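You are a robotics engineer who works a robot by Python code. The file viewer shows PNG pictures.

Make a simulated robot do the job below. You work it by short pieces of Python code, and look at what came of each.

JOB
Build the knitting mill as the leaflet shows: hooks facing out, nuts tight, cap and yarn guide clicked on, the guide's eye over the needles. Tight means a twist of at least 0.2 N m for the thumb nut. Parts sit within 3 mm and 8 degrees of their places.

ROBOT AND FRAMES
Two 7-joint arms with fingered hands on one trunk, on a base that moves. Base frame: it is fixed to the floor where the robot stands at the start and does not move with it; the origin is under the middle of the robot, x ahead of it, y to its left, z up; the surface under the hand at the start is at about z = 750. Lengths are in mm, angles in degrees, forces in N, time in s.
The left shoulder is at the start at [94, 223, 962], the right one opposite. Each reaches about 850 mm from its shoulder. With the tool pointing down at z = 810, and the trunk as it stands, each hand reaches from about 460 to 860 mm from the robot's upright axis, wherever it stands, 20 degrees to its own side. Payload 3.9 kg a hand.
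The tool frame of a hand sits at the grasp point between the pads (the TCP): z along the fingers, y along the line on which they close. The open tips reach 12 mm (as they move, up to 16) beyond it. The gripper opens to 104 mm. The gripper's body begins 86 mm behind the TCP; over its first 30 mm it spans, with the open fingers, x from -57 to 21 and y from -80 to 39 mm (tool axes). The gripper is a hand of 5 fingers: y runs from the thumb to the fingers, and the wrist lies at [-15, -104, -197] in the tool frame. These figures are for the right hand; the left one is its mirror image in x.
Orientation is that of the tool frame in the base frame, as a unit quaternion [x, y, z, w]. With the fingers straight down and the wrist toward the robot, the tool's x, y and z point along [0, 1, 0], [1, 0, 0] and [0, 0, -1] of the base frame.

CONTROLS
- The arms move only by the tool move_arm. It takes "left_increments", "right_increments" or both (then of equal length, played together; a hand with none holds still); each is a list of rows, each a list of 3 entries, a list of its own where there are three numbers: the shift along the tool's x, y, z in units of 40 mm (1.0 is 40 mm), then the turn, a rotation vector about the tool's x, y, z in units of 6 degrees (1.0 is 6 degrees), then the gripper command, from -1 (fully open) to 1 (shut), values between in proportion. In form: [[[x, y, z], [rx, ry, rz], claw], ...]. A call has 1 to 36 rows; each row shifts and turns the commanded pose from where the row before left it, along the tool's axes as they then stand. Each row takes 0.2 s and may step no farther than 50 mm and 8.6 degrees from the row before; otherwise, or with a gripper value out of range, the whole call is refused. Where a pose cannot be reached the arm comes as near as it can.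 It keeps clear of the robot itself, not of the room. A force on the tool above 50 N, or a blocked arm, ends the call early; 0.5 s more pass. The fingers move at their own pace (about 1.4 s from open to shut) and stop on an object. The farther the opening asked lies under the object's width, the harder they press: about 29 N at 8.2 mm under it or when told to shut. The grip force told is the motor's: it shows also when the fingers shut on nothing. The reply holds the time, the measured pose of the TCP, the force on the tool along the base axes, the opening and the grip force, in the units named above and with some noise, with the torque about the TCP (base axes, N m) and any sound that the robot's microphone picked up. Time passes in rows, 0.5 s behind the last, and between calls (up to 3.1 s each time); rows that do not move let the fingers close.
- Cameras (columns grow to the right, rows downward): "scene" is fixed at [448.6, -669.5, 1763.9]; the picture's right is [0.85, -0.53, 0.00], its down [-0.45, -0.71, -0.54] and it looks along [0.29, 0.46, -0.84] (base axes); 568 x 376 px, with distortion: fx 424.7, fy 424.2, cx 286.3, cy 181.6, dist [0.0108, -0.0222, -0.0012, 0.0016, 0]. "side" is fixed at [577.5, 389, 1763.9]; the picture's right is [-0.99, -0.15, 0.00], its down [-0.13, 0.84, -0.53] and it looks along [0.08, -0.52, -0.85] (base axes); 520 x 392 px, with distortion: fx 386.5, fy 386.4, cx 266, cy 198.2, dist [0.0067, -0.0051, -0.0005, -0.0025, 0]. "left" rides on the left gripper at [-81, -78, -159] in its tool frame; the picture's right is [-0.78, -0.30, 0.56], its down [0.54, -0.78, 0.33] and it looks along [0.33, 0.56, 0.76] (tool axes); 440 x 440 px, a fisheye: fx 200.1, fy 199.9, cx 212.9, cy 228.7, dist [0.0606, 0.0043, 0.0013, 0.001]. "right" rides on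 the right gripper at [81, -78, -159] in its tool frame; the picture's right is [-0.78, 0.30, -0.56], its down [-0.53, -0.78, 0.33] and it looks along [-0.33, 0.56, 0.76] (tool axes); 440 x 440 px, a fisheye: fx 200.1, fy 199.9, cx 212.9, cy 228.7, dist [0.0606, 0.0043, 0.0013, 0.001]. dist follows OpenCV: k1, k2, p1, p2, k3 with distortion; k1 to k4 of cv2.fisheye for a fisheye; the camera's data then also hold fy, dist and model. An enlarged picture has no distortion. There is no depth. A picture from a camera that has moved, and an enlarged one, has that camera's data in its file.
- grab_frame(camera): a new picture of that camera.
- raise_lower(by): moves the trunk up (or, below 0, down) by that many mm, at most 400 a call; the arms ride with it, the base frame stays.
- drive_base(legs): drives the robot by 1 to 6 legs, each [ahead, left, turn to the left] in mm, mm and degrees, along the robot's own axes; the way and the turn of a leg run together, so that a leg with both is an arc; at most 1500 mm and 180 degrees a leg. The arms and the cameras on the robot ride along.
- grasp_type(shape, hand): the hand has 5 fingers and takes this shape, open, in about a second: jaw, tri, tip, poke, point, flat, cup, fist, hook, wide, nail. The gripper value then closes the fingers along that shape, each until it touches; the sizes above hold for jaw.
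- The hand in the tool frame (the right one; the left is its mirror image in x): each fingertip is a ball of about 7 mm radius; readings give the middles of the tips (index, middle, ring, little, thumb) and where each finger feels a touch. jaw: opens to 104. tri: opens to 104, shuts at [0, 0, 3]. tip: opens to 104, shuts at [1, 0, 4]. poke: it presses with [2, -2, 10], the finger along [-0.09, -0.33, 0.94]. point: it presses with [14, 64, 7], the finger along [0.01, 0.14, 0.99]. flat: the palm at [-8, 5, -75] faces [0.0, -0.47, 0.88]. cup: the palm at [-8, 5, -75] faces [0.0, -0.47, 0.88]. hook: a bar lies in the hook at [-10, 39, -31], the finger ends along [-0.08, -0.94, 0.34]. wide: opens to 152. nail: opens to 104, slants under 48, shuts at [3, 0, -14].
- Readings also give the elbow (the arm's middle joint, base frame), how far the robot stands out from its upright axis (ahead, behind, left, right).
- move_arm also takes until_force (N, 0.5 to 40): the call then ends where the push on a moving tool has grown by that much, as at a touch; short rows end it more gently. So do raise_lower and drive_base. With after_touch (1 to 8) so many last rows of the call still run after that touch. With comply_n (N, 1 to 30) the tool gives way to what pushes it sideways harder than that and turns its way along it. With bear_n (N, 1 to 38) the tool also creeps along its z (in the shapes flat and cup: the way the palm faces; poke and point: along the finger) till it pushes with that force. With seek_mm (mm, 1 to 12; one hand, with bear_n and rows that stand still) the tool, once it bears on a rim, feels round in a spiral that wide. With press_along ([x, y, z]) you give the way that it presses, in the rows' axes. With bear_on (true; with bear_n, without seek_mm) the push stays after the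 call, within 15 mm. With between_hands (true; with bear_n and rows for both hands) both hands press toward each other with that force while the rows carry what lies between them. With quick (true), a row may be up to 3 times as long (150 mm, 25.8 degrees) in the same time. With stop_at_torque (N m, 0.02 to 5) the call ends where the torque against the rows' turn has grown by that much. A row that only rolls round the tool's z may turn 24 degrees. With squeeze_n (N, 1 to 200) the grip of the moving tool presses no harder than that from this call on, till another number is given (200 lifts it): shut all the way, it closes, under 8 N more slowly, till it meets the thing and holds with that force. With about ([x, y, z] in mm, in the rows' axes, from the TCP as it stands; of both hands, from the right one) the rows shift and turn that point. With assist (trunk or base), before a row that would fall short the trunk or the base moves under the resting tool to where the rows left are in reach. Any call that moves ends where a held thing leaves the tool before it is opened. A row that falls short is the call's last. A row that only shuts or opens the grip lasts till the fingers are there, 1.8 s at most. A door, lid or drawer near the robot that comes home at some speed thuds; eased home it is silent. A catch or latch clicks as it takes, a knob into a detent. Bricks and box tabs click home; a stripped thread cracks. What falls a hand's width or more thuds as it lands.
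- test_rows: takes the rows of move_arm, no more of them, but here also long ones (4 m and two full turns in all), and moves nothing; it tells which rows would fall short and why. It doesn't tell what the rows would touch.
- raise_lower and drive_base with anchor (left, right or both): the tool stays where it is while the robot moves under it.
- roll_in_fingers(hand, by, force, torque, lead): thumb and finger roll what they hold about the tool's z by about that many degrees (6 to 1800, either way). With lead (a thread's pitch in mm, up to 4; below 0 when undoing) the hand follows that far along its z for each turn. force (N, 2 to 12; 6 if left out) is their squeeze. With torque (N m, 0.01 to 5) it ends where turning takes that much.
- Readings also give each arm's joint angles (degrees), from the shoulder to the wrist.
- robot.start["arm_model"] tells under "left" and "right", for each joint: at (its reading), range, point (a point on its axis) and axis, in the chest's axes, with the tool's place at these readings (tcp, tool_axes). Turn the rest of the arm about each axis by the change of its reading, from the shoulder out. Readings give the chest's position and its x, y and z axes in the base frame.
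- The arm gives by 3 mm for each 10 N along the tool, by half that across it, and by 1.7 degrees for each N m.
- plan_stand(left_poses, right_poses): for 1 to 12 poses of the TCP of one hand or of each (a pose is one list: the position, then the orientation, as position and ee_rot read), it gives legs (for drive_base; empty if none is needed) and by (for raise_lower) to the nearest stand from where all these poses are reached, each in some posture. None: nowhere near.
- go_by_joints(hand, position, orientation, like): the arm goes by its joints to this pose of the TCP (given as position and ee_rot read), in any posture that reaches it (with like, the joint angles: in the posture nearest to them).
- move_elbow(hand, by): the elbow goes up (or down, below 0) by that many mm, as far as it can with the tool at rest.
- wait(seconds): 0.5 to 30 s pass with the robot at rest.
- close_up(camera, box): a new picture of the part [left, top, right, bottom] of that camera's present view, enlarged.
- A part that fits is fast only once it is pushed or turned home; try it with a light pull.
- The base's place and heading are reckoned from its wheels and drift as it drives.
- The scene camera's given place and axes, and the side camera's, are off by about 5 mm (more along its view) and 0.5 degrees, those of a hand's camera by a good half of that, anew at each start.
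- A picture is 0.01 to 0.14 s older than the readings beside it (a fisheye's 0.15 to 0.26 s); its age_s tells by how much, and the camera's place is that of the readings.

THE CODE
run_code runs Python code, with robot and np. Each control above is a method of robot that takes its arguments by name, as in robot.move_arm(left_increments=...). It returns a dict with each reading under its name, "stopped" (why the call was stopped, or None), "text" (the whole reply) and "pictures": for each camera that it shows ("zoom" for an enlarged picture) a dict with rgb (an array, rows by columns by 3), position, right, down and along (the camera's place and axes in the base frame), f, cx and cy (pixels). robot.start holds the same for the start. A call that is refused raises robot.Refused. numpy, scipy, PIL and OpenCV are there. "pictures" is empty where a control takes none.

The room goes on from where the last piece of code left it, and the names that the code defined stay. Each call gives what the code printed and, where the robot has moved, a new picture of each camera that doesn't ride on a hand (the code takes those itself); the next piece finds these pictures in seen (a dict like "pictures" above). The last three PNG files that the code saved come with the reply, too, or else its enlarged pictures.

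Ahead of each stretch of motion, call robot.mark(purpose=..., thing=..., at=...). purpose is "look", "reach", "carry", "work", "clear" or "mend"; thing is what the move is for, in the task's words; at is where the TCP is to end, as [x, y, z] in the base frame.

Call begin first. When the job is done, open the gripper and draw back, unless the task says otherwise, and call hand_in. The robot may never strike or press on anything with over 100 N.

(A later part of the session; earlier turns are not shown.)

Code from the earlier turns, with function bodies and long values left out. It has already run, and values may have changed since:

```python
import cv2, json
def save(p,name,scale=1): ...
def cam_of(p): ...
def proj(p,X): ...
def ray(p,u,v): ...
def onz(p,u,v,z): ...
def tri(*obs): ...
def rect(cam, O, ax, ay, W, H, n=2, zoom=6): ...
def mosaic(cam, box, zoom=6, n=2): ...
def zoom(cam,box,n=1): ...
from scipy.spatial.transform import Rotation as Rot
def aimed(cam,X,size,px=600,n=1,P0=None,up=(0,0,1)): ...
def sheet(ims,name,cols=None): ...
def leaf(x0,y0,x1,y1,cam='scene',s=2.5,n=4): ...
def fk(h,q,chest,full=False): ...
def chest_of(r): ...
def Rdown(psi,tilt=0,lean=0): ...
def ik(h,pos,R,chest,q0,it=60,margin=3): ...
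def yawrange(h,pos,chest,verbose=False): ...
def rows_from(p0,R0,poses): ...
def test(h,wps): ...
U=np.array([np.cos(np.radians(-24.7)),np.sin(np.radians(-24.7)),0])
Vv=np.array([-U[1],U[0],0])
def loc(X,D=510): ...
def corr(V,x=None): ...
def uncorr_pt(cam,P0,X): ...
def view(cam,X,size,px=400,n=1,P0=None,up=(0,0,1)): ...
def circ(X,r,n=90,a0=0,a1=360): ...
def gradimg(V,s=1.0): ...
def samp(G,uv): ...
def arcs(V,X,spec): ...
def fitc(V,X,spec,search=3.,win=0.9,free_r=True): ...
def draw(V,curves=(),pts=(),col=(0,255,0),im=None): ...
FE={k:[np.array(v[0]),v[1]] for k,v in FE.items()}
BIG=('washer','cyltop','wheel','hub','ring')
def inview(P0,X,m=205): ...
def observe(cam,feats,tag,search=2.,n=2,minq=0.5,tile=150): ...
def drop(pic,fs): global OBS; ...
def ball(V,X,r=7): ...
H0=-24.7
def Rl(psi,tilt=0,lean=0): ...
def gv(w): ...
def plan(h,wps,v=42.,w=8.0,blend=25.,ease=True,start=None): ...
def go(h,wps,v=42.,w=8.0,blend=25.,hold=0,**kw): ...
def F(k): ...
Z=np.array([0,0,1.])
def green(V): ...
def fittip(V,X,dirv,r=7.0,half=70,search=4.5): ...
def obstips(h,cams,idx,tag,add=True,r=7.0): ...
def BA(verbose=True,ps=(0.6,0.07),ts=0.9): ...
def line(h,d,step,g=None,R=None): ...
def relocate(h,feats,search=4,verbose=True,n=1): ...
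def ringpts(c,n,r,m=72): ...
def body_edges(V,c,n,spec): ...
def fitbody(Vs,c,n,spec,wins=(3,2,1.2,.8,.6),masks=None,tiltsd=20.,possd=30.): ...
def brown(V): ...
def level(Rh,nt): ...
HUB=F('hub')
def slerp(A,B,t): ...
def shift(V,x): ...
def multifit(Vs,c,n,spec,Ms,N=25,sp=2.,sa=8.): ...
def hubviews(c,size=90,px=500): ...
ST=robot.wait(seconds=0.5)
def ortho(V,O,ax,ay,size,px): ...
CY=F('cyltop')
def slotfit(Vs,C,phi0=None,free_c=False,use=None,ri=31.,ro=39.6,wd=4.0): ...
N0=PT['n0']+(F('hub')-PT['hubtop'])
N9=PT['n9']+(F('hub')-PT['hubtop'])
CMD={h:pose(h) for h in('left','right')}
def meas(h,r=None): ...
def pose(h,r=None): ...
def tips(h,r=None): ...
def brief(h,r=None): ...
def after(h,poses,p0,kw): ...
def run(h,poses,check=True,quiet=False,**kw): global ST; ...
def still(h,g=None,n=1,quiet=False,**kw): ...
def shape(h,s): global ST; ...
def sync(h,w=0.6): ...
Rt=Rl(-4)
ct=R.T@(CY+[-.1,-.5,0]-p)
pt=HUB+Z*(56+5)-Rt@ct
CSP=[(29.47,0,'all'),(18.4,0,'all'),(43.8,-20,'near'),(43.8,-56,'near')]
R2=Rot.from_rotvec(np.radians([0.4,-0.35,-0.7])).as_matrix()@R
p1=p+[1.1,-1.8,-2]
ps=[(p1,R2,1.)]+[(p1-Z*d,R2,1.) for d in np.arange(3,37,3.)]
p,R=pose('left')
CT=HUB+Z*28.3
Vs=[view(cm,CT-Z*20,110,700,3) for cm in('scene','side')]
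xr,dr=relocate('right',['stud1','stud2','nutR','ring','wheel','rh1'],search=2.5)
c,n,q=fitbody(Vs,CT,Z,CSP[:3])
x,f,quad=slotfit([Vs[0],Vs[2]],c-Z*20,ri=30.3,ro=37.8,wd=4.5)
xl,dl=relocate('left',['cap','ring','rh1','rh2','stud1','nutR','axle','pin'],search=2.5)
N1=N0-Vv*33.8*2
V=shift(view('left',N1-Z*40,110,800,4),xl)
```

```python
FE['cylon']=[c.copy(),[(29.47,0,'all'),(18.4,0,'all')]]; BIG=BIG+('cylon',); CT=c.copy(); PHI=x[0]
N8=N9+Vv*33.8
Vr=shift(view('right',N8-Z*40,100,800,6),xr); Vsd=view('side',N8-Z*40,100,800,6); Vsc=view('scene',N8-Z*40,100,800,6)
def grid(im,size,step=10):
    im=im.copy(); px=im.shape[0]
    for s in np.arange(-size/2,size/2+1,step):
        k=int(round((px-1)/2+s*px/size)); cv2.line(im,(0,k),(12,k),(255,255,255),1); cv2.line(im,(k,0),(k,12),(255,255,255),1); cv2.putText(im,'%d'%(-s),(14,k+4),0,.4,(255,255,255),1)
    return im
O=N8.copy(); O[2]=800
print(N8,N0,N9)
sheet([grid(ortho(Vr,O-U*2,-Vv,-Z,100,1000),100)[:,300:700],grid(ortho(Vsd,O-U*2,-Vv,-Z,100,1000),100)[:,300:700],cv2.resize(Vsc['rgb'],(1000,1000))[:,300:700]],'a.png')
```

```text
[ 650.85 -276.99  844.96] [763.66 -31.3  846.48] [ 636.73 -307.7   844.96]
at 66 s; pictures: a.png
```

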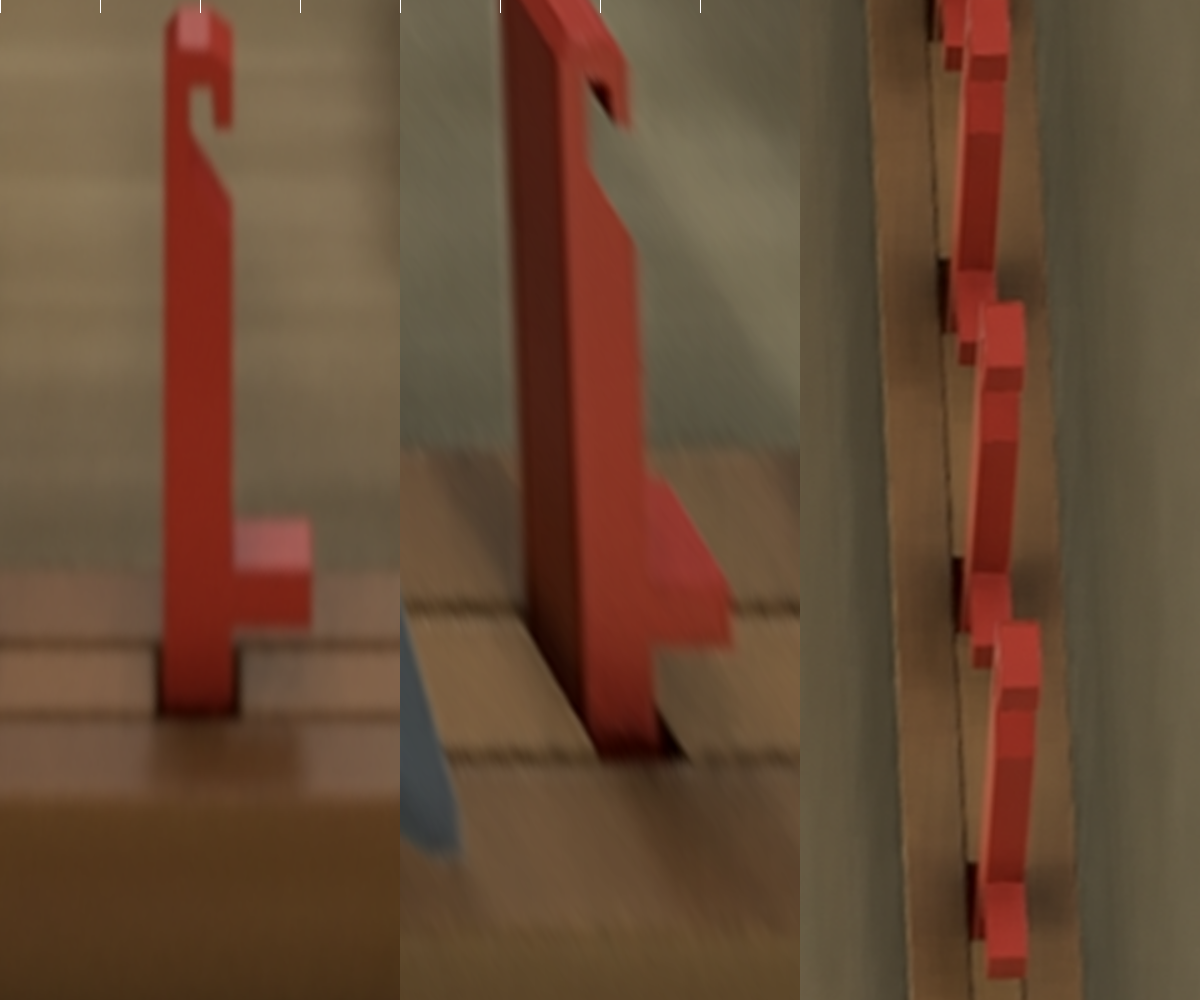

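```python
NP=dict(L=85.,w=3.48,t=1.95,b0=58.,b1=52.2,bl=11.4,ch=0.,chz=0.)
def nmodel():
    w=NP['w'];L=NP['L']
    prof=[(-w,-L+NP['chz']),(w,-L+NP['chz']),(w,-NP['b0']),(NP['bl'],-NP['b0']),(NP['bl'],-NP['b1']),(w,-NP['b1']),(w,-19),(-0.9,-12.5),(-0.9,-3.6),(1.7,-3.8),(1.7,-8.2),(w,-8.2),(w,-2.2),(1.2,0),(-1.9,0),(-w,-1.7)]
    A=np.array([(a,-NP['t'],z) for a,z in prof]);B=np.array([(a,NP['t'],z) for a,z in prof]); m=len(A)
    faces=[A,B]+[np.array([A[i],A[(i+1)%m],B[(i+1)%m],B[i]]) for i in range(m)]
    E=[(A[i],A[(i+1)%m]) for i in range(m)]+[(B[i],B[(i+1)%m]) for i in range(m)]+[(A[i],B[i]) for i in range(m)]
    if NP['chz']>0:
        c=NP['ch']; top=[A[0],A[1],B[1],B[0]]; bot=[np.array([q[0]-np.sign(q[0])*c,q[1]-np.sign(q[1])*NP.get('cht',c),-L]) for q in top]
        faces+=[np.array(bot)]+[np.array([top[i],top[(i+1)%4],bot[(i+1)%4],bot[i]]) for i in range(4)]
        E+=[(bot[i],bot[(i+1)%4]) for i in range(4)]+[(top[i],bot[i]) for i in range(4)]
    P=[];T=[];Wt=[]
    for a,b in E:
        l=np.linalg.norm(b-a); n=max(2,int(l/1.5)) if l>8 else max(2,int(l/0.7))
        for t in (np.arange(n)+.5)/n: P.append(a+t*(b-a));T.append((b-a)/l)
    return faces,np.array(P),np.array(T)
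NM=nmodel()
def Rn(theta):  # needle axes (hook, thickness, up) for a hook heading theta (local)
    a=np.radians(theta+H0); return np.array([[np.cos(a),-np.sin(a),0],[np.sin(a),np.cos(a),0],[0,0,1.]])
def redness(V):
    a=V['rgb'].astype(np.float32); return (a[...,0]-a[...,1])/(a[...,0]+a[...,1]+12)
def nmask(V,o,R,S=2):
    h,w=V['rgb'].shape[:2]; m=np.zeros((h*S,w*S),np.uint8)
    for f in NM[0]: cv2.fillPoly(m,[np.round(((proj(V,o+f@R.T)+.5)*S-.5)*8).astype(np.int32)],1,8,3)
    return m
def nedges(V,o,R,zr):
    P=o+NM[1]@R.T; T=NM[2]@R.T; ppm=V['f']/np.linalg.norm(o-V['position']); uv=proj(V,P); t=proj(V,P+.05*T)-uv; l=np.linalg.norm(t,axis=1,keepdims=True); t/=l; n=np.stack([-t[:,1],t[:,0]],1)
    m=nmask(V,o,R); g=lambda q:cv2.remap(m,((q[:,0]+.5)*2-.5).astype(np.float32)[None],((q[:,1]+.5)*2-.5).astype(np.float32)[None],cv2.INTER_NEAREST)[0]
    a,b=g(uv+n*1.1),g(uv-n*1.1); n=n*np.where(a>b,-1,1)[:,None]; ok=(a!=b)&(NM[1][:,2]>=zr[0])&(NM[1][:,2]<=zr[1])&(g(uv+n*ppm*.9)==0)
    h,w=V['rgb'].shape[:2]; ok&=(uv[:,0]>3)&(uv[:,0]<w-4)&(uv[:,1]>3)&(uv[:,1]<h-4)
    return P[ok],uv[ok],n[ok],ppm
def nfit(Vs,o,R,zr=None,wins=(3,2,1.2,.8,.6),ps=10.,rs=(10,10,6),piv=-40.,occl=None,ret=False):
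    """silhouette fit of a needle: o = middle of its top, R = its axes"""
    o=np.array(o,float); o0,R0=o+R[:,2]*piv,R.copy(); zr=zr or [(-99,1)]*len(Vs)
    Rd=[cv2.GaussianBlur(redness(v),(0,0),0.8) for v in Vs]; Im=[cv2.GaussianBlur(v['rgb'].astype(np.float32),(0,0),0.6) for v in Vs]
    for win in wins:
        JJ=[];DD=[];II=[];c=o+R[:,2]*piv;tot=0;dbg=[]
        for k,V in enumerate(Vs):
            P,uv,n,ppm=nedges(V,o,R,zr[k])
            if occl is not None and len(P): vis=~occl(V,P); P,uv,n=P[vis],uv[vis],n[vis]
            if len(P)==0: dbg.append(np.zeros((0,2))); continue
            tot+=len(P); ts=np.linspace(-(win+.5)*ppm,(win+.5)*ppm,61); q=uv[:,None]+ts[None,:,None]*n[:,None]; r=samp(Rd[k],q); st=ts[1]-ts[0]; j=max(1,int(round(.5*ppm/st)))
            dr=r[:,:-2*j]-r[:,2*j:]; kk=dr.argmax(1); i=np.arange(len(P)); ok=(dr.max(1)>0.14)&(r[i,kk]>0.33)&(r[i,kk+2*j]<0.3)
            # refine: where the colour is half way between inside and outside
            e=uv+ts[kk+j][:,None]*n; s=np.linspace(-.7*ppm,.7*ppm,15); col=samp(Im[k],e[:,None]+s[None,:,None]*n[:,None]); ci,co=col[:,0],col[:,-1]; dv=ci-co
            al=((col-co[:,None])*dv[:,None]).sum(2)/((dv*dv).sum(1)[:,None]+1e-6); d=ts[kk+j]+s[0]+(np.clip(al,0,1)[:,1:]+np.clip(al,0,1)[:,:-1]).sum(1)/2*(s[1]-s[0])
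            ok&=~(co[:,1]>co[:,0]*1.05)|(co[:,2]>co[:,1]*.75)   # not against a green pad
            mv=[np.tile(e_,(len(P),1)) for e_ in np.eye(3)]+[np.cross(np.radians(e_),P-c) for e_ in np.eye(3)]
            J=np.array([((proj(V,P+.1*m)-uv)*n).sum(1)*10/ppm for m in mv]).T
            J=np.c_[J,np.eye(len(Vs))[k][None].repeat(len(P),0)]
            JJ.append(J[ok]);DD.append(d[ok]/ppm);II+=[k]*ok.sum(); dbg.append((uv+d[:,None]*n)[ok])
        J=np.vstack(JJ);d=np.concatenate(DD);w=np.ones(len(d)); Lm=np.diag([1/ps**2]*3+[1/a**2 for a in rs]+[1/.1**2]*len(Vs))*0.3**2
        off=np.r_[o0-c,np.degrees(Rot.from_matrix(R0@R.T).as_rotvec()),np.zeros(len(Vs))]
        for _ in range(10):
            Hs=J.T@(J*w[:,None])+Lm; x=np.linalg.solve(Hs,J.T@(w*d)+Lm@off); rr=d-J@x; w=1/(1+(rr/(0.2*win))**2)
        R=Rot.from_rotvec(np.radians(x[3:6])).as_matrix()@R; o=c+x[:3]-R[:,2]*piv
    II=np.array(II); info=dict(q=w.sum()/tot,n=[int(w[II==k].sum()) for k in range(len(Vs))],grow=x[6:],dbg=dbg,sd=np.sqrt(np.diag(np.linalg.inv(Hs)))[:6]*.3)
    return o,R,info
def ndraw(V,o,R,zr=(-99,1),extra=()):
    return draw(V,[nedges(V,o,R,zr)[0][::2]]+list(extra))
def ninfo(o,R,theta):
    e=np.degrees(Rot.from_matrix(Rn(theta).T@R).as_rotvec()); return 'top %s tip %s rot(about hook,thick,up) %s'%(o,o-R[:,2]*NP['L'],e)
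ND={};ims=[]
PL=robot.grab_frame(camera='left')['pictures']['left'];PR=robot.grab_frame(camera='right')['pictures']['right']
for i in range(10):
    o=N0+(N9-N0)*i/9; o[2]=845.3; m=o-Z*35
    Vs=[view('scene',m,84,420,2),view('side',m,84,420,2),shift(view('right',m,84,420,2,PR),xr)]
    if inview(PL,m): Vs.append(shift(view('left',m,84,420,2,PL),xl))
    o,R,inf=nfit(Vs,o,Rn(-90),zr=[(-62,1)]*len(Vs),rs=(5,5,3)); ND[i]=(o,R); print(i,ninfo(o,R,-90),round(inf['q'],2),inf['n'],inf['grow'])
    if i in(0,8): ims+=[ndraw(v,o,R,(-62,1))[:,110:310] for v in Vs]
sheet(ims,'a.png')
```

```text
0 top [764.62 -31.34 845.06] tip [763.61 -29.92 760.08] rot(about hook,thick,up) [-1.02  0.59  0.12] 0.46 [63, 34, 88, 55] [-0.07 -0.02 -0.15 -0.06]
1 top [750.34 -61.89 845.19] tip [749.83 -60.59 760.2 ] rot(about hook,thick,up) [-0.67  0.67  1.96] 0.41 [32, 0, 96, 79] [-0.02  0.   -0.17 -0.1 ]
2 top [736.43 -92.61 844.81] tip [734.92 -91.54 759.83] rot(about hook,thick,up) [-1.22  0.24  1.2 ] 0.43 [40, 0, 92, 96] [-0.12  0.   -0.15 -0.04]
3 top [ 722.16 -123.39  844.89] tip [ 720.91 -122.34  759.9 ] rot(about hook,thick,up) [-1.06  0.29  0.33] 0.36 [35, 0, 90, 60] [-0.07  0.   -0.15 -0.05]
4 top [ 707.92 -154.13  844.86] tip [ 706.64 -153.13  759.88] rot(about hook,thick,up) [-1.07  0.25  0.35] 0.37 [39, 0, 99, 57] [-0.11  0.   -0.14 -0.02]
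5 top [ 693.66 -184.78  845.08] tip [ 692.49 -183.82  760.09] rot(about hook,thick,up) [-0.99  0.25 -0.45] 0.34 [33, 5, 94, 49] [-0.05  0.06 -0.18 -0.03]
6 top [ 679.51 -215.45  845.38] tip [ 677.44 -214.42  760.41] rot(about hook,thick,up) [-1.56  0.08  2.39] 0.42 [40, 16, 82, 79] [-0.03 -0.02 -0.13 -0.07]
7 top [ 665.38 -246.33  844.94] tip [ 663.45 -245.32  759.97] rot(about hook,thick,up) [-1.46  0.08  0.41] 0.44 [48, 23, 94, 74] [-0.16 -0.05 -0.1  -0.1 ]
8 top [ 651.2  -277.1   845.29] tip [ 649.22 -276.16  760.32] rot(about hook,thick,up) [-1.48  0.02  0.06] 0.6 [48, 86, 158, 76] [-0.19 -0.13 -0.05 -0.1 ]
9 top [ 636.88 -307.93  845.05] tip [ 635.03 -306.98  760.07] rot(about hook,thick,up) [-1.4   0.05 -0.8 ] 0.55 [57, 90, 85] [-0.08 -0.13 -0.13]
at 66 s; pictures: a.png
```

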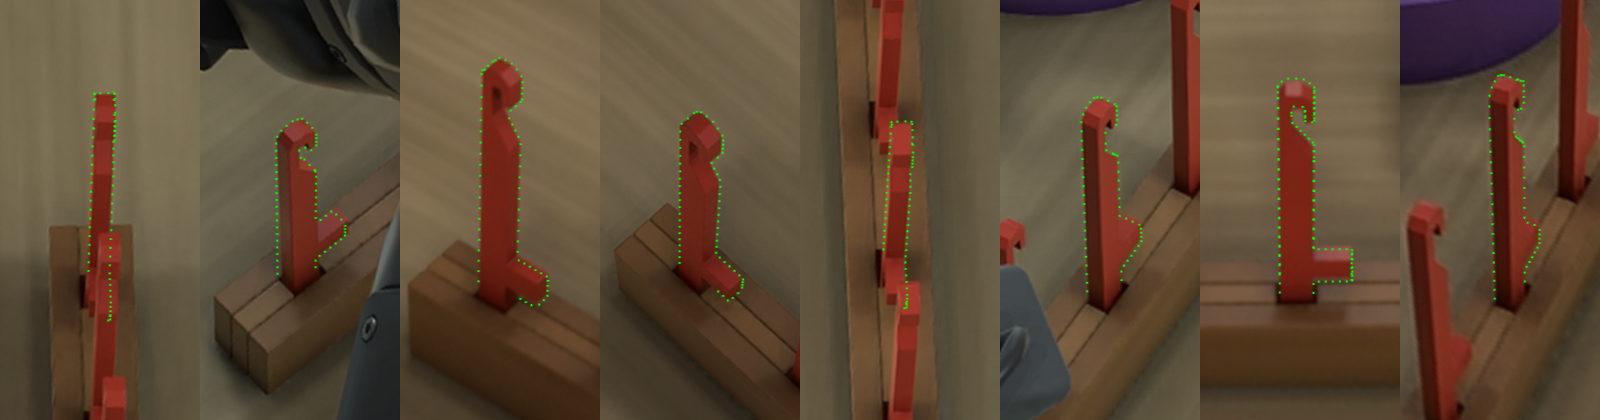

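```python
NP.update(w=3.4,t=1.83,bl=11.3); NM=nmodel()
MOUNT={'left':[np.array(v) for v in [(-80.06,-78.19,-159.88),(-80.6,-77.5,-160.99),(-80.5,-77.18,-160.82),(-81.81,-78.93,-160.45),(-81.75,-77.29,-161.26),(-81.88,-78.57,-160.66),(-82.98,-78.22,-161.28),(-82.7,-78.94,-159.48),(-80.42,-79.36,-160.79),(-81.1,-78.61,-159.93)]],
       'right':[np.array(v) for v in [(80.83,-78.81,-159.18),(81.3,-78.,-160.7),(82.06,-77.55,-159.63),(80.36,-77.41,-160.13),(81.9,-76.48,-159.33)]]}
MP={h:np.mean(MOUNT[h],0) for h in MOUNT}; print(MP)
def camaxes(r,a):
    a=np.array(a)/np.linalg.norm(a); r=np.array(r)-a*(a@r); r/=np.linalg.norm(r); return np.array([r,np.cross(a,r),a])
MR={'left':camaxes([-0.7765,-0.297,0.5558],[0.3328,0.5553,0.762]),'right':camaxes([-0.7752,0.2966,-0.5577],[-0.3345,0.556,0.761])}
def truetool(h,x):
    """tool pose from the relocated hand camera"""
    P0=robot.grab_frame(camera=h)['pictures'][h]; Rc=np.array([P0['right'],P0['down'],P0['along']]); R=Rot.from_rotvec(np.radians(x[3:])).as_matrix()@Rc.T@MR[h]
    R=Rot.from_matrix(R).as_matrix(); return P0['position']+x[:3]-R@MP[h],R
pt_,Rt_=truetool('left',xl); print(pt_-CMD['left'][0],pt_-meas('left')[0],np.degrees(Rot.from_matrix(Rt_@CMD['left'][1].T).as_rotvec()))
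o,Rn0=ND[0]; PIN={'left':np.array([-1,0,3.5]),'right':np.array([1,0,3.5])}
g=o-Rn0[:,2]*20-Rl(0)@PIN['left']
CMD['left']=((pt_+meas('left')[0])/2,CMD['left'][1])
robot.mark(purpose='reach',thing='needle',at=g.tolist())
go('left',[(g+Z*30,Rl(0),gv(30)),(g,Rl(0),gv(14))],v=15,blend=10,hold=2)
print(ST['left_fingertips'])
FX=['cap','rh1','stud1','pin','cylon','ring','nutR','axle','stud2']
xl,dl=relocate('left',FX,search=2.5); pt_,Rt_=truetool('left',xl); print('true-cmd',pt_-CMD['left'][0])
Vs=[shift(view('left',g,80,500,1),xl),view('scene',g,80,500,1),shift(view('right',g,80,500,1),xr)]
sheet([ndraw(v,o,Rn0) for v in Vs],'a.png')
T=tips('left')
for i in(0,4):
    ob=[]
    for cm,xx in(('left',xl),('scene',np.zeros(6)),('right',xr)):
        if cm=='right' and i==0: continue
        v=shift(view(cm,T[i],36,288,2),xx); uv,q,arc=fittip(v,T[i],Rt_@np.array([0,0.35 if i==4 else -0.35,1])); ob.append((v,*uv))
    X,e=tri(*ob); print(i,X,e,'in tool',Rt_.T@(X-pt_),'in needle',Rn0.T@(X-o))
```

```text
{'left': array([ -81.38,  -78.28, -160.55]), 'right': array([  81.29,  -77.65, -159.79])}
[ 1.45  1.2  -0.8 ] [ 1.84  0.92 -0.49] [ 0.09  0.06 -0.02]
left t 68.4 p [766.8 -29.8 828.9] psi -0.2 z [-0.1  0.2] F [-0.3, 0.4, -0.1] [0.13, -0.09, -0.11] T [0.0, 0.03, 0.03] w 15.8 gf 14.2 []
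   meas-cmd [2.   0.3  0.34] [ 0.19  0.12 -0.21] rows 7
[[-1.1, 11.5, 3.2], [8.5, -3.8, -48.2], [24.5, -7.1, -55.4], [36.0, -7.6, -62.3], [-0.4, -13.7, 1.8]]
reloc ['cap', 'rh1', 'stud1', 'pin'] [ 1.41  1.44 -0.67  0.04  0.09  0.09] at TCP [ 1.08  1.72 -0.82] res 3.9 cam in tool [ -81.92  -77.13 -161.84] [0.33 0.56 0.76]
true-cmd [2.1  0.87 0.63]
0 [771.76 -39.92 835.54] [0.34, 0.34] in tool [-7.63  8.88 -6.4 ] in needle [ 4.92 10.23 -9.28]
4 [755.46 -22.25 822.14] [1.72, 1.07, 0.72] in tool [  1.5  -13.3    7.11] in needle [ -4.22 -11.71 -23.18]
at 68 s; pictures: scene, side, a.png
```

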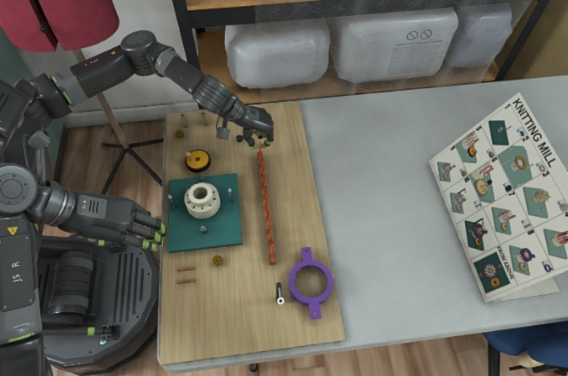

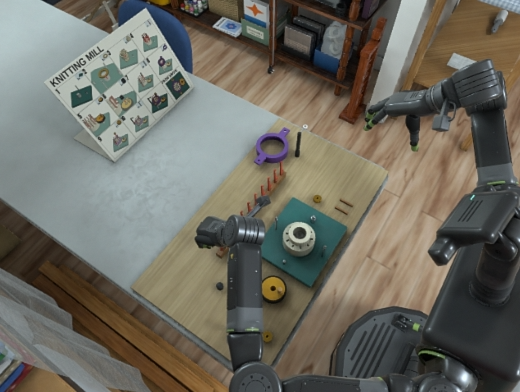

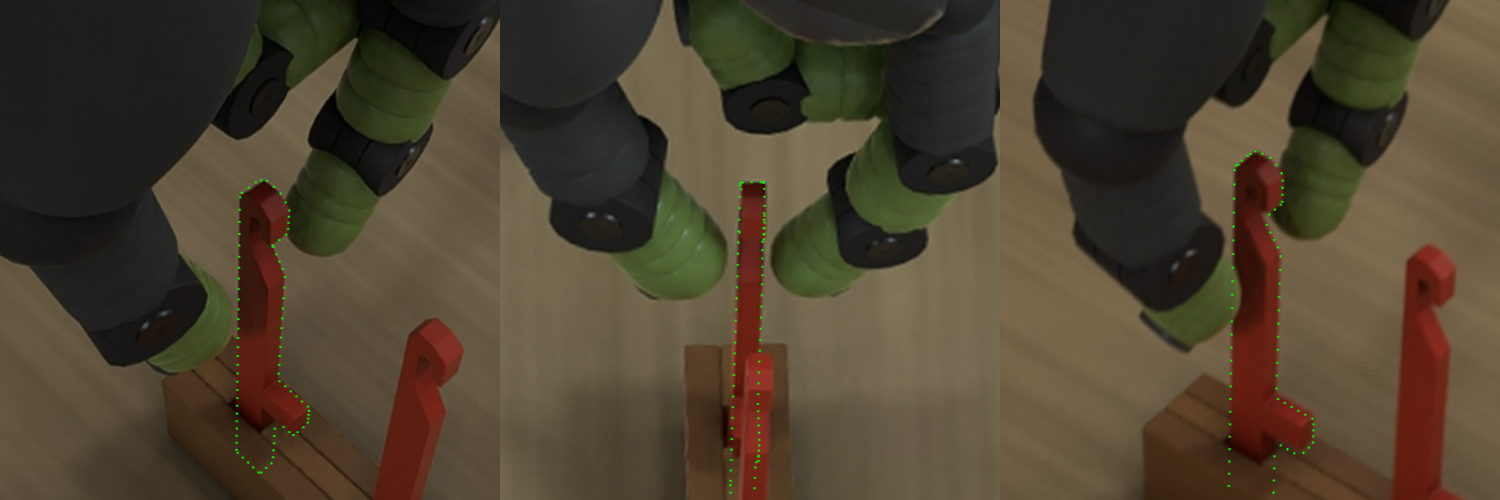

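```python
PIN={'left':np.array([-0.7,-1.2,3.2]),'right':np.array([0.7,-1.0,3.2])}
p,R=pose('left'); want=o+Rn0@np.array([-0.8,0,-17])-R@PIN['left']; d=want-pt_; print(d)
run('left',[(p+d,R,gv(10))],quiet=True)
still('left',1.0,1,squeeze_n=8,quiet=True); still('left',1.0,2)
print(ST['left_fingertips'])
xl,dl=relocate('left',['cap','rh1','pin','cylon','ring'],search=2.5); pt_,Rt_=truetool('left',xl); print('true-cmd',pt_-CMD['left'][0])
m=o-Z*35
Vs=[shift(view('left',m,90,500,2),xl),view('scene',m,90,500,2),shift(view('right',m,90,500,2),xr)]
o1,R1,inf=nfit(Vs,o,Rn0,zr=[(-62,1)]*3,rs=(5,5,5)); print(ninfo(o1,R1,-90),inf['q'],inf['n'],'moved',o1-o)
sheet([ndraw(v,o1,R1,(-62,1)) for v in Vs],'a.png')
```

```text
[-0.77 -0.97  2.07]
left t 71.4 p [765.7 -31.1 830.3] psi -0.2 z [-0.   0.3] F [0.2, -0.7, 0.2] [0.49, 0.03, -0.05] T [0.03, 0.01, 0.04] w 0.0 gf 8.4 ['left_touch: [[-1.9, -1.1, 4.0], -, -, -, [-1.3, -5.2, 3.6]]']
   meas-cmd [ 0.1  0.  -0.1] [ 0.06 -0.1  -0.  ] rows 2
[[-3.4, 2.9, 3.8], [9.5, -2.7, -58.2], [25.5, -5.4, -64.6], [36.4, -5.6, -69.6], [0.1, -10.0, 3.8]]
reloc ['cap', 'rh1'] [-0.05  0.64  1.11  0.05 -0.03  0.04] at TCP [-0.    0.86  1.2 ] res 0.1 cam in tool [ -82.08  -77.37 -159.62] [0.34 0.56 0.76]
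true-cmd [0.86 0.31 0.6 ]
top [760.81 -30.79 845.9 ] tip [762.89 -29.46 760.94] rot(about hook,thick,up) [ 0.85  1.43 -4.03] 0.2839779418279022 [31, 41, 38] moved [-3.81  0.55  0.84]
at 71 s; pictures: scene, side, a.png
```

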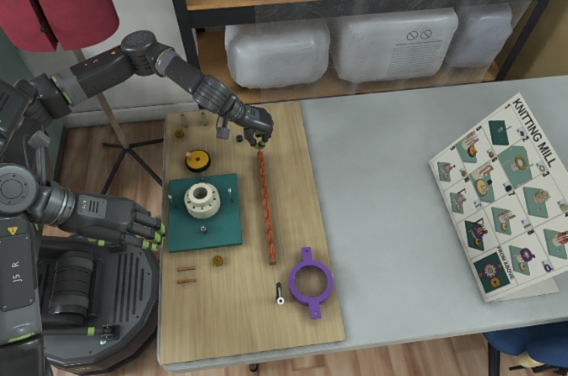

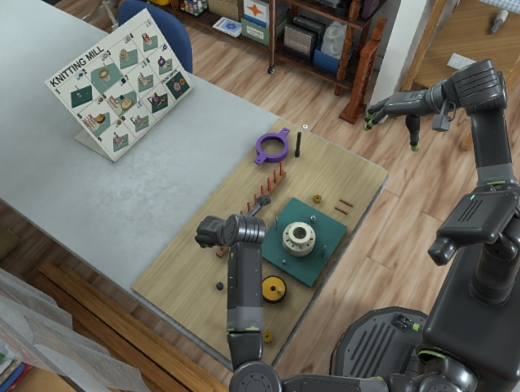

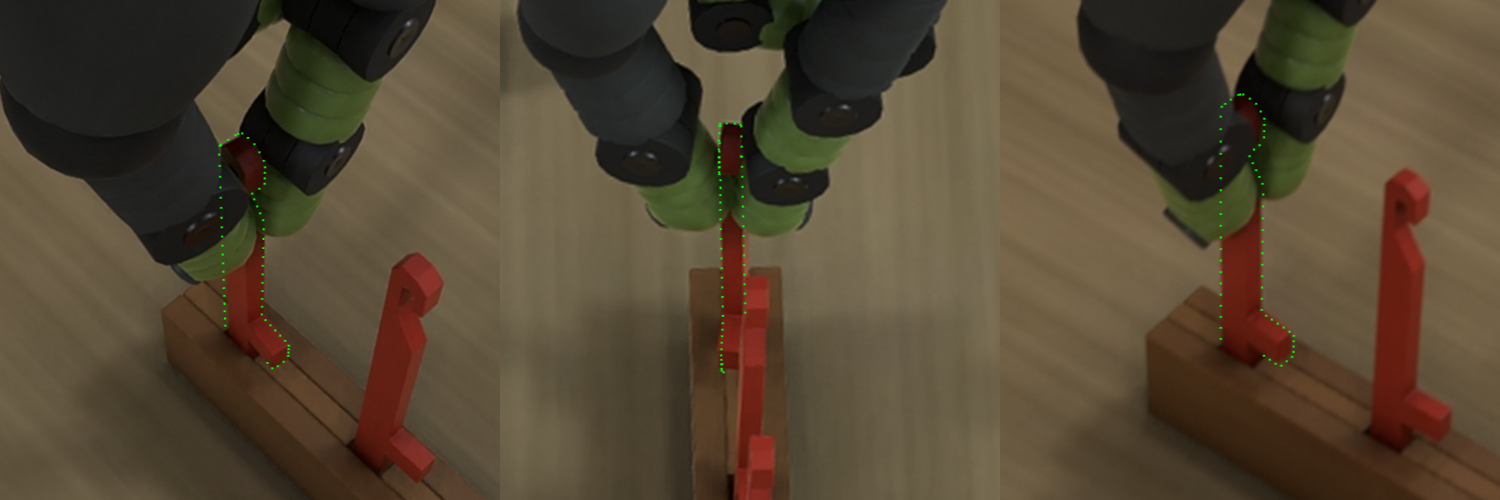

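```python
def slotpos(k,C=None,phi=None):
    """k=0 faces the axle; returns middle of the slot mouth and its local heading"""
    C=CT if C is None else C; phi=PHI if phi is None else phi
    th=(phi-H0-18+18)%36-18-90+36*k; a=np.radians(th+H0)
    return C-Z*20+33.97*np.array([np.cos(a),np.sin(a),0]),th
S,th=slotpos(0); print(S,th)
p,R=pose('left'); o_t,R_t=R.T@(o1-p),R.T@R1
Rt=Rl(th+90); tip_t=o_t-R_t[:,2]*85
pt=S+Z*25-Rt@tip_t
robot.mark(purpose='carry',thing='needle',at=(pt-Z*36).tolist())
ps=line('left',[0,0,10],5)
ps+=plan('left',[(p+Z*95,R,None),(np.r_[pt[:2],p[2]+95],Rt,None),(pt,Rt,None)],v=36,blend=30,start=ps[-1][:2])
run('left',ps+ps[-1:]*2)
p,R=pose('left'); o=p+R@o_t; Rr=R@R_t; m=o-Z*50
xr,dr=relocate('right',['stud2','nutR','ring','wheel','rh1','cylon'],search=2.5)
xl,dl=relocate('left',['stud2','nutR','ring','rh1','cylon'],search=2.5)
Vs=[shift(view('left',m,110,600,2),xl),view('scene',m,110,600,2),shift(view('right',m,110,600,2),xr)]
sheet([ndraw(v,o,Rr) for v in Vs],'a.png')
```

```text
[ 542.91 -116.83  818.19] -88.86930028917081
left t 75.0 p [ 543.6 -119.8  913.7] psi 0.8 z [0.  0.2] F [0.2, 0.5, 0.1] [-0.06, 0.16, -0.26] T [0.0, -0.02, 0.01] w 0.0 gf 7.7 ['left_touch: [[-1.2, -0.3, 4.3], -, -, -, [-1.4, -4.6, 2.5]]']
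   meas-cmd [-1.91 -1.62  1.04] [ 0.16 -0.03 -0.35] rows 15
reloc ['stud2', 'nutR', 'ring', 'rh1', 'cylon'] [ 0.21 -0.4  -0.37 -0.04  0.09  0.06] at TCP [ 0.09 -0.49 -0.33] res 0.4 cam in tool [  81.6   -77.11 -159.23] [-0.33  0.56  0.76]
reloc ['stud2', 'nutR', 'ring', 'rh1', 'cylon'] [ 1.81 -1.37 -0.96  0.11 -0.01 -0.01] at TCP [ 1.83 -1.09 -0.87] res 0.6 cam in tool [ -80.69  -80.13 -161.14] [0.33 0.56 0.76]
at 75 s; pictures: scene, side, a.png
```

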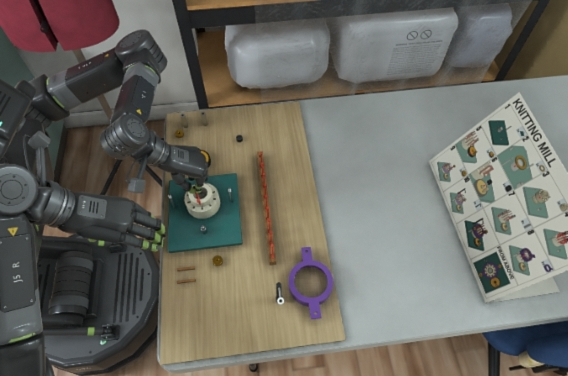

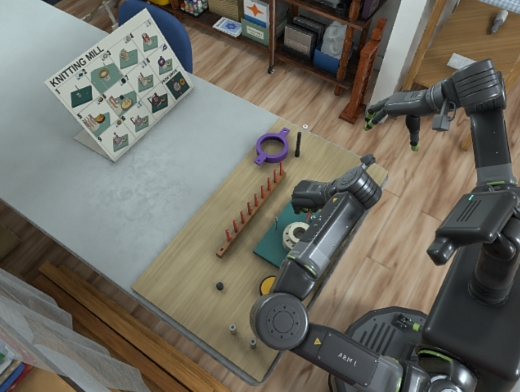

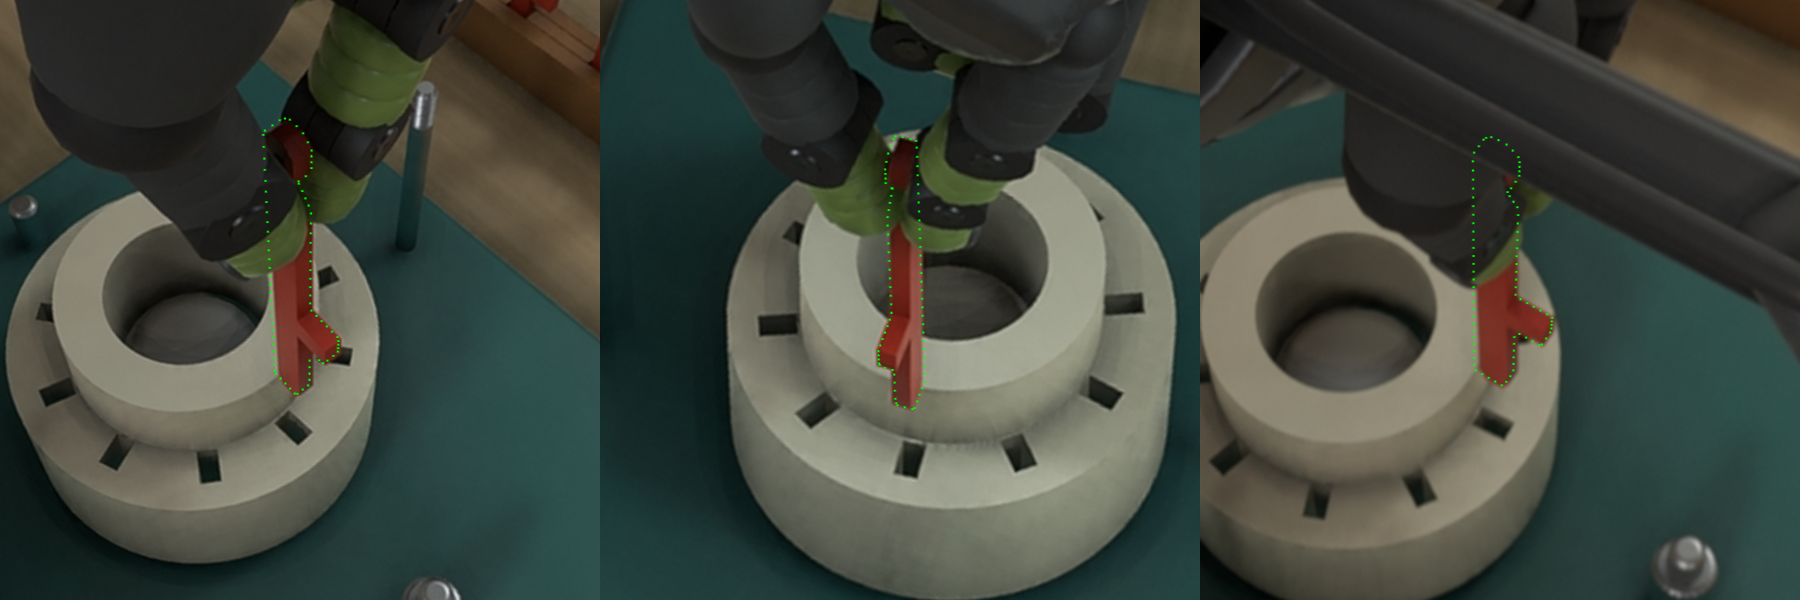

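```python
CYS=[(29.47,0,'all'),(18.4,0,'all'),(43.8,-20,'near')]
def pale(V):
    a=V['rgb'].astype(np.float32)+1; m=(a[...,0]/a[...,1]>0.9)&(a[...,0]/a[...,1]<1.25)&(a[...,2]/a[...,1]>0.72)&(a[...,2]/a[...,1]<1.0)&(a[...,1]>70)
    return cv2.dilate(m.astype(np.uint8),np.ones((7,7)))
def alignview(V,C=None,depth=True):
    C=CT if C is None else C
    c,n,q=fitbody([V],C,Z,CYS,wins=(1.5,1,.6,.5),masks=[pale(V)],tiltsd=.001,possd=1.5 if depth else 0.3)
    d=c-C
    if not depth: a=V['along']; d=d-a*(d@a)
    W=dict(V); W['position']=V['position']-d; return W,d,q
def slotpts(C,a,ri=30.15,ro=37.8,wd=4.5):
    e=np.array([np.cos(a),np.sin(a),0]); t=np.array([-e[1],e[0],0]); rr=np.linspace(ri+1,ro-1,6); ww=np.linspace(-wd/2+.8,wd/2-.8,3)
    P=[C+e*r+t*s*wd/2 for r in rr for s in(-1,1)]+[C+e*r+t*w for w in ww for r in(ri,ro)]
    N=[t*s for r in rr for s in(-1,1)]+[e*s for w in ww for s in(-1,1)]
    return np.array(P),np.array(N)
def bosshide(V,P,C=None):
    C=CT if C is None else C; P=np.atleast_2d(P); d=V['position']-P; hid=np.zeros(len(P),bool)
    for z in np.linspace(C[2]-19.5,C[2],12):
        t=(z-P[:,2])/d[:,2]; Q=P+d*t[:,None]; hid|=(t>0)&(np.linalg.norm(Q[:,:2]-C[:2],axis=1)<29.9)
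    return hid
FILLED=set()
def phifit(Vs,phi,span=3.):
    ph=phi+np.arange(-span,span+.01,.05); out=[]
    for v in Vs:
        g=cv2.GaussianBlur(np.log(v['rgb'].astype(np.float32).mean(2)+10),(0,0),1.0); s=np.zeros(len(ph))
        for k in range(10):
            if k in FILLED or k-10 in FILLED: continue
            th=slotpos(k,None,phi)[1]+H0; P,N=slotpts(CT-Z*20,np.radians(th)); vis=~bosshide(v,P)
            if vis.sum()<8: continue
            for j,a in enumerate(ph):
                P,N=slotpts(CT-Z*20,np.radians(th+a-phi)); P,N=P[vis],N[vis]; s[j]+=np.clip(samp(g,proj(v,P+N*.25)[None])-samp(g,proj(v,P-N*.25)[None]),-.1,0.5).sum()
        out.append(s)
    def pk(s):
        w=np.clip(s-s.max()*.85,0,None); return (w*ph).sum()/max(w.sum(),1e-9)
    return pk(np.sum(out,0)),[round(pk(s),2) for s in out]
Va=[]
for v in Vs:
    w_,d,q=alignview(v,depth=v['cam']!='scene'); Va.append(w_); print(v['cam'],d,round(q,2))
print(phifit(Va,PHI),PHI)
o2,R2,inf=nfit(Va,o,Rr,zr=[(-80,-24)]*3,rs=(5,5,5),piv=-60); print(ninfo(o2,R2,th),inf['q'],inf['n'],inf['grow'],inf['sd'])
tp=o2-R2[:,2]*83
Vt=[shift(view('left',tp,24,500,4),xl),view('scene',tp,24,500,4),shift(view('right',tp,24,500,4),xr)]
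for v,a,b in zip(Vt,Va,Vs): v['position']=v['position']+a['position']-b['position']
sheet(Vt+[ndraw(v,o2,R2) for v in Vt],'a.png',3)
```

```text
left [ 0.03 -0.14  0.08] 0.59
scene [ 0.03 -0.    0.  ] 0.57
right [ 0.18  0.08 -0.27] 0.64
(np.float64(30.44062690721678), [np.float64(30.4), np.float64(30.46), np.float64(30.47)]) 30.4306997108292
top [ 541.78 -117.5   928.91] tip [ 541.38 -118.09  843.92] rot(about hook,thick,up) [-0.07 -0.48 -4.11] 0.43236646144072755 [42, 31, 44] [-0.02 -0.05 -0.05] [0.2  0.06 0.25 0.27 0.5  0.89]
at 75 s; pictures: a.png
```

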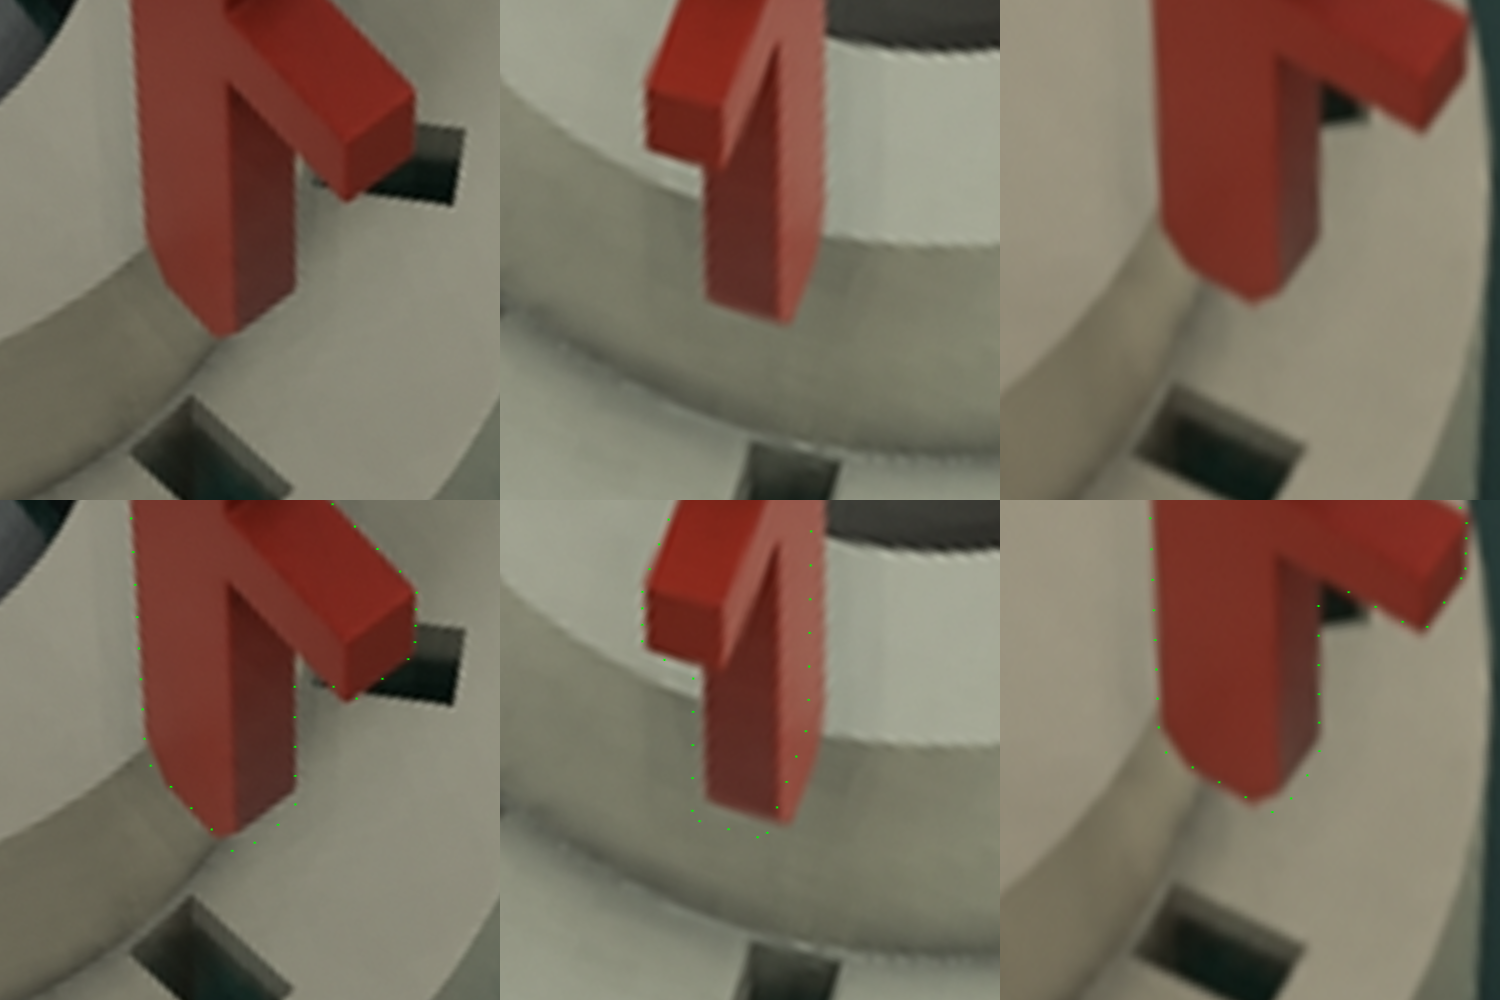

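```python
NP.update(ch=1.3,chz=2.0,cht=0.0,L=85.3); NM=nmodel()
VV=Va+Vt; ZR=[(-99,-24)]*6
def ncost(o,R,wins=(1.5,1.,.8,.6,.5)):
    o,R,inf=nfit(VV,o,R,zr=ZR,rs=(20,20,20),piv=-60,wins=wins); return o,R,inf
o3,R3,inf=ncost(o2,R2,(3,2,2,1.5,1.5,1,.8,.6,.5)); print(ninfo(o3,R3,th),inf['q'],inf['n'],inf['grow'])
for rnd in range(2):
  for k,st in(('L',.3),('ch',.25),('chz',.4),('w',.06),('t',.06),('bl',.15),('b0',.25),('b1',.25)):
    v0=NP[k]; res=[]
    for dlt in(-2,-1,0,1,2):
        NP[k]=v0+dlt*st; NM=nmodel(); a=ncost(o3,R3,(.8,.5)); res.append((a[2]['q']-0.3*np.abs(a[2]['grow']).mean(),NP[k],a))
    b=max(res,key=lambda t:t[0]); NP[k]=b[1]; o3,R3,inf=b[2]
  NM=nmodel(); print(NP); print(ninfo(o3,R3,th),inf['q'],inf['n'],inf['grow'])
sheet([draw(v,[nedges(v,o3,R3,(-99,0))[0]]) for v in Vt],'a.png',3)
```

```text
top [ 541.72 -117.52  928.79] tip [ 541.64 -118.08  843.49] rot(about hook,thick,up) [ 0.12 -0.36 -4.65] 0.3731473870511034 [44, 33, 51, 25, 14, 26] [-0.   -0.01 -0.04  0.02 -0.05  0.  ]
{'L': 85.89999999999999, 'w': 3.4, 't': 1.71, 'b0': 58.0, 'b1': 52.2, 'bl': 11.3, 'ch': 1.8, 'chz': 2.4, 'cht': 0.0}
top [ 541.55 -117.68  929.08] tip [ 541.6  -118.02  843.18] rot(about hook,thick,up) [ 0.13 -0.19 -4.64] 0.4049183587249839 [46, 34, 54, 27, 16, 26] [ 0.04 -0.   -0.01  0.07 -0.04  0.03]
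{'L': 85.89999999999999, 'w': 3.34, 't': 1.71, 'b0': 58.0, 'b1': 52.2, 'bl': 11.3, 'ch': 1.8, 'chz': 2.4, 'cht': 0.0}
top [ 541.5  -117.73  929.08] tip [ 541.6  -117.99  843.18] rot(about hook,thick,up) [ 0.13 -0.13 -4.58] 0.4078507043110015 [49, 34, 51, 27, 15, 29] [ 0.06 -0.    0.01  0.07 -0.04  0.05]
at 75 s; pictures: a.png
```

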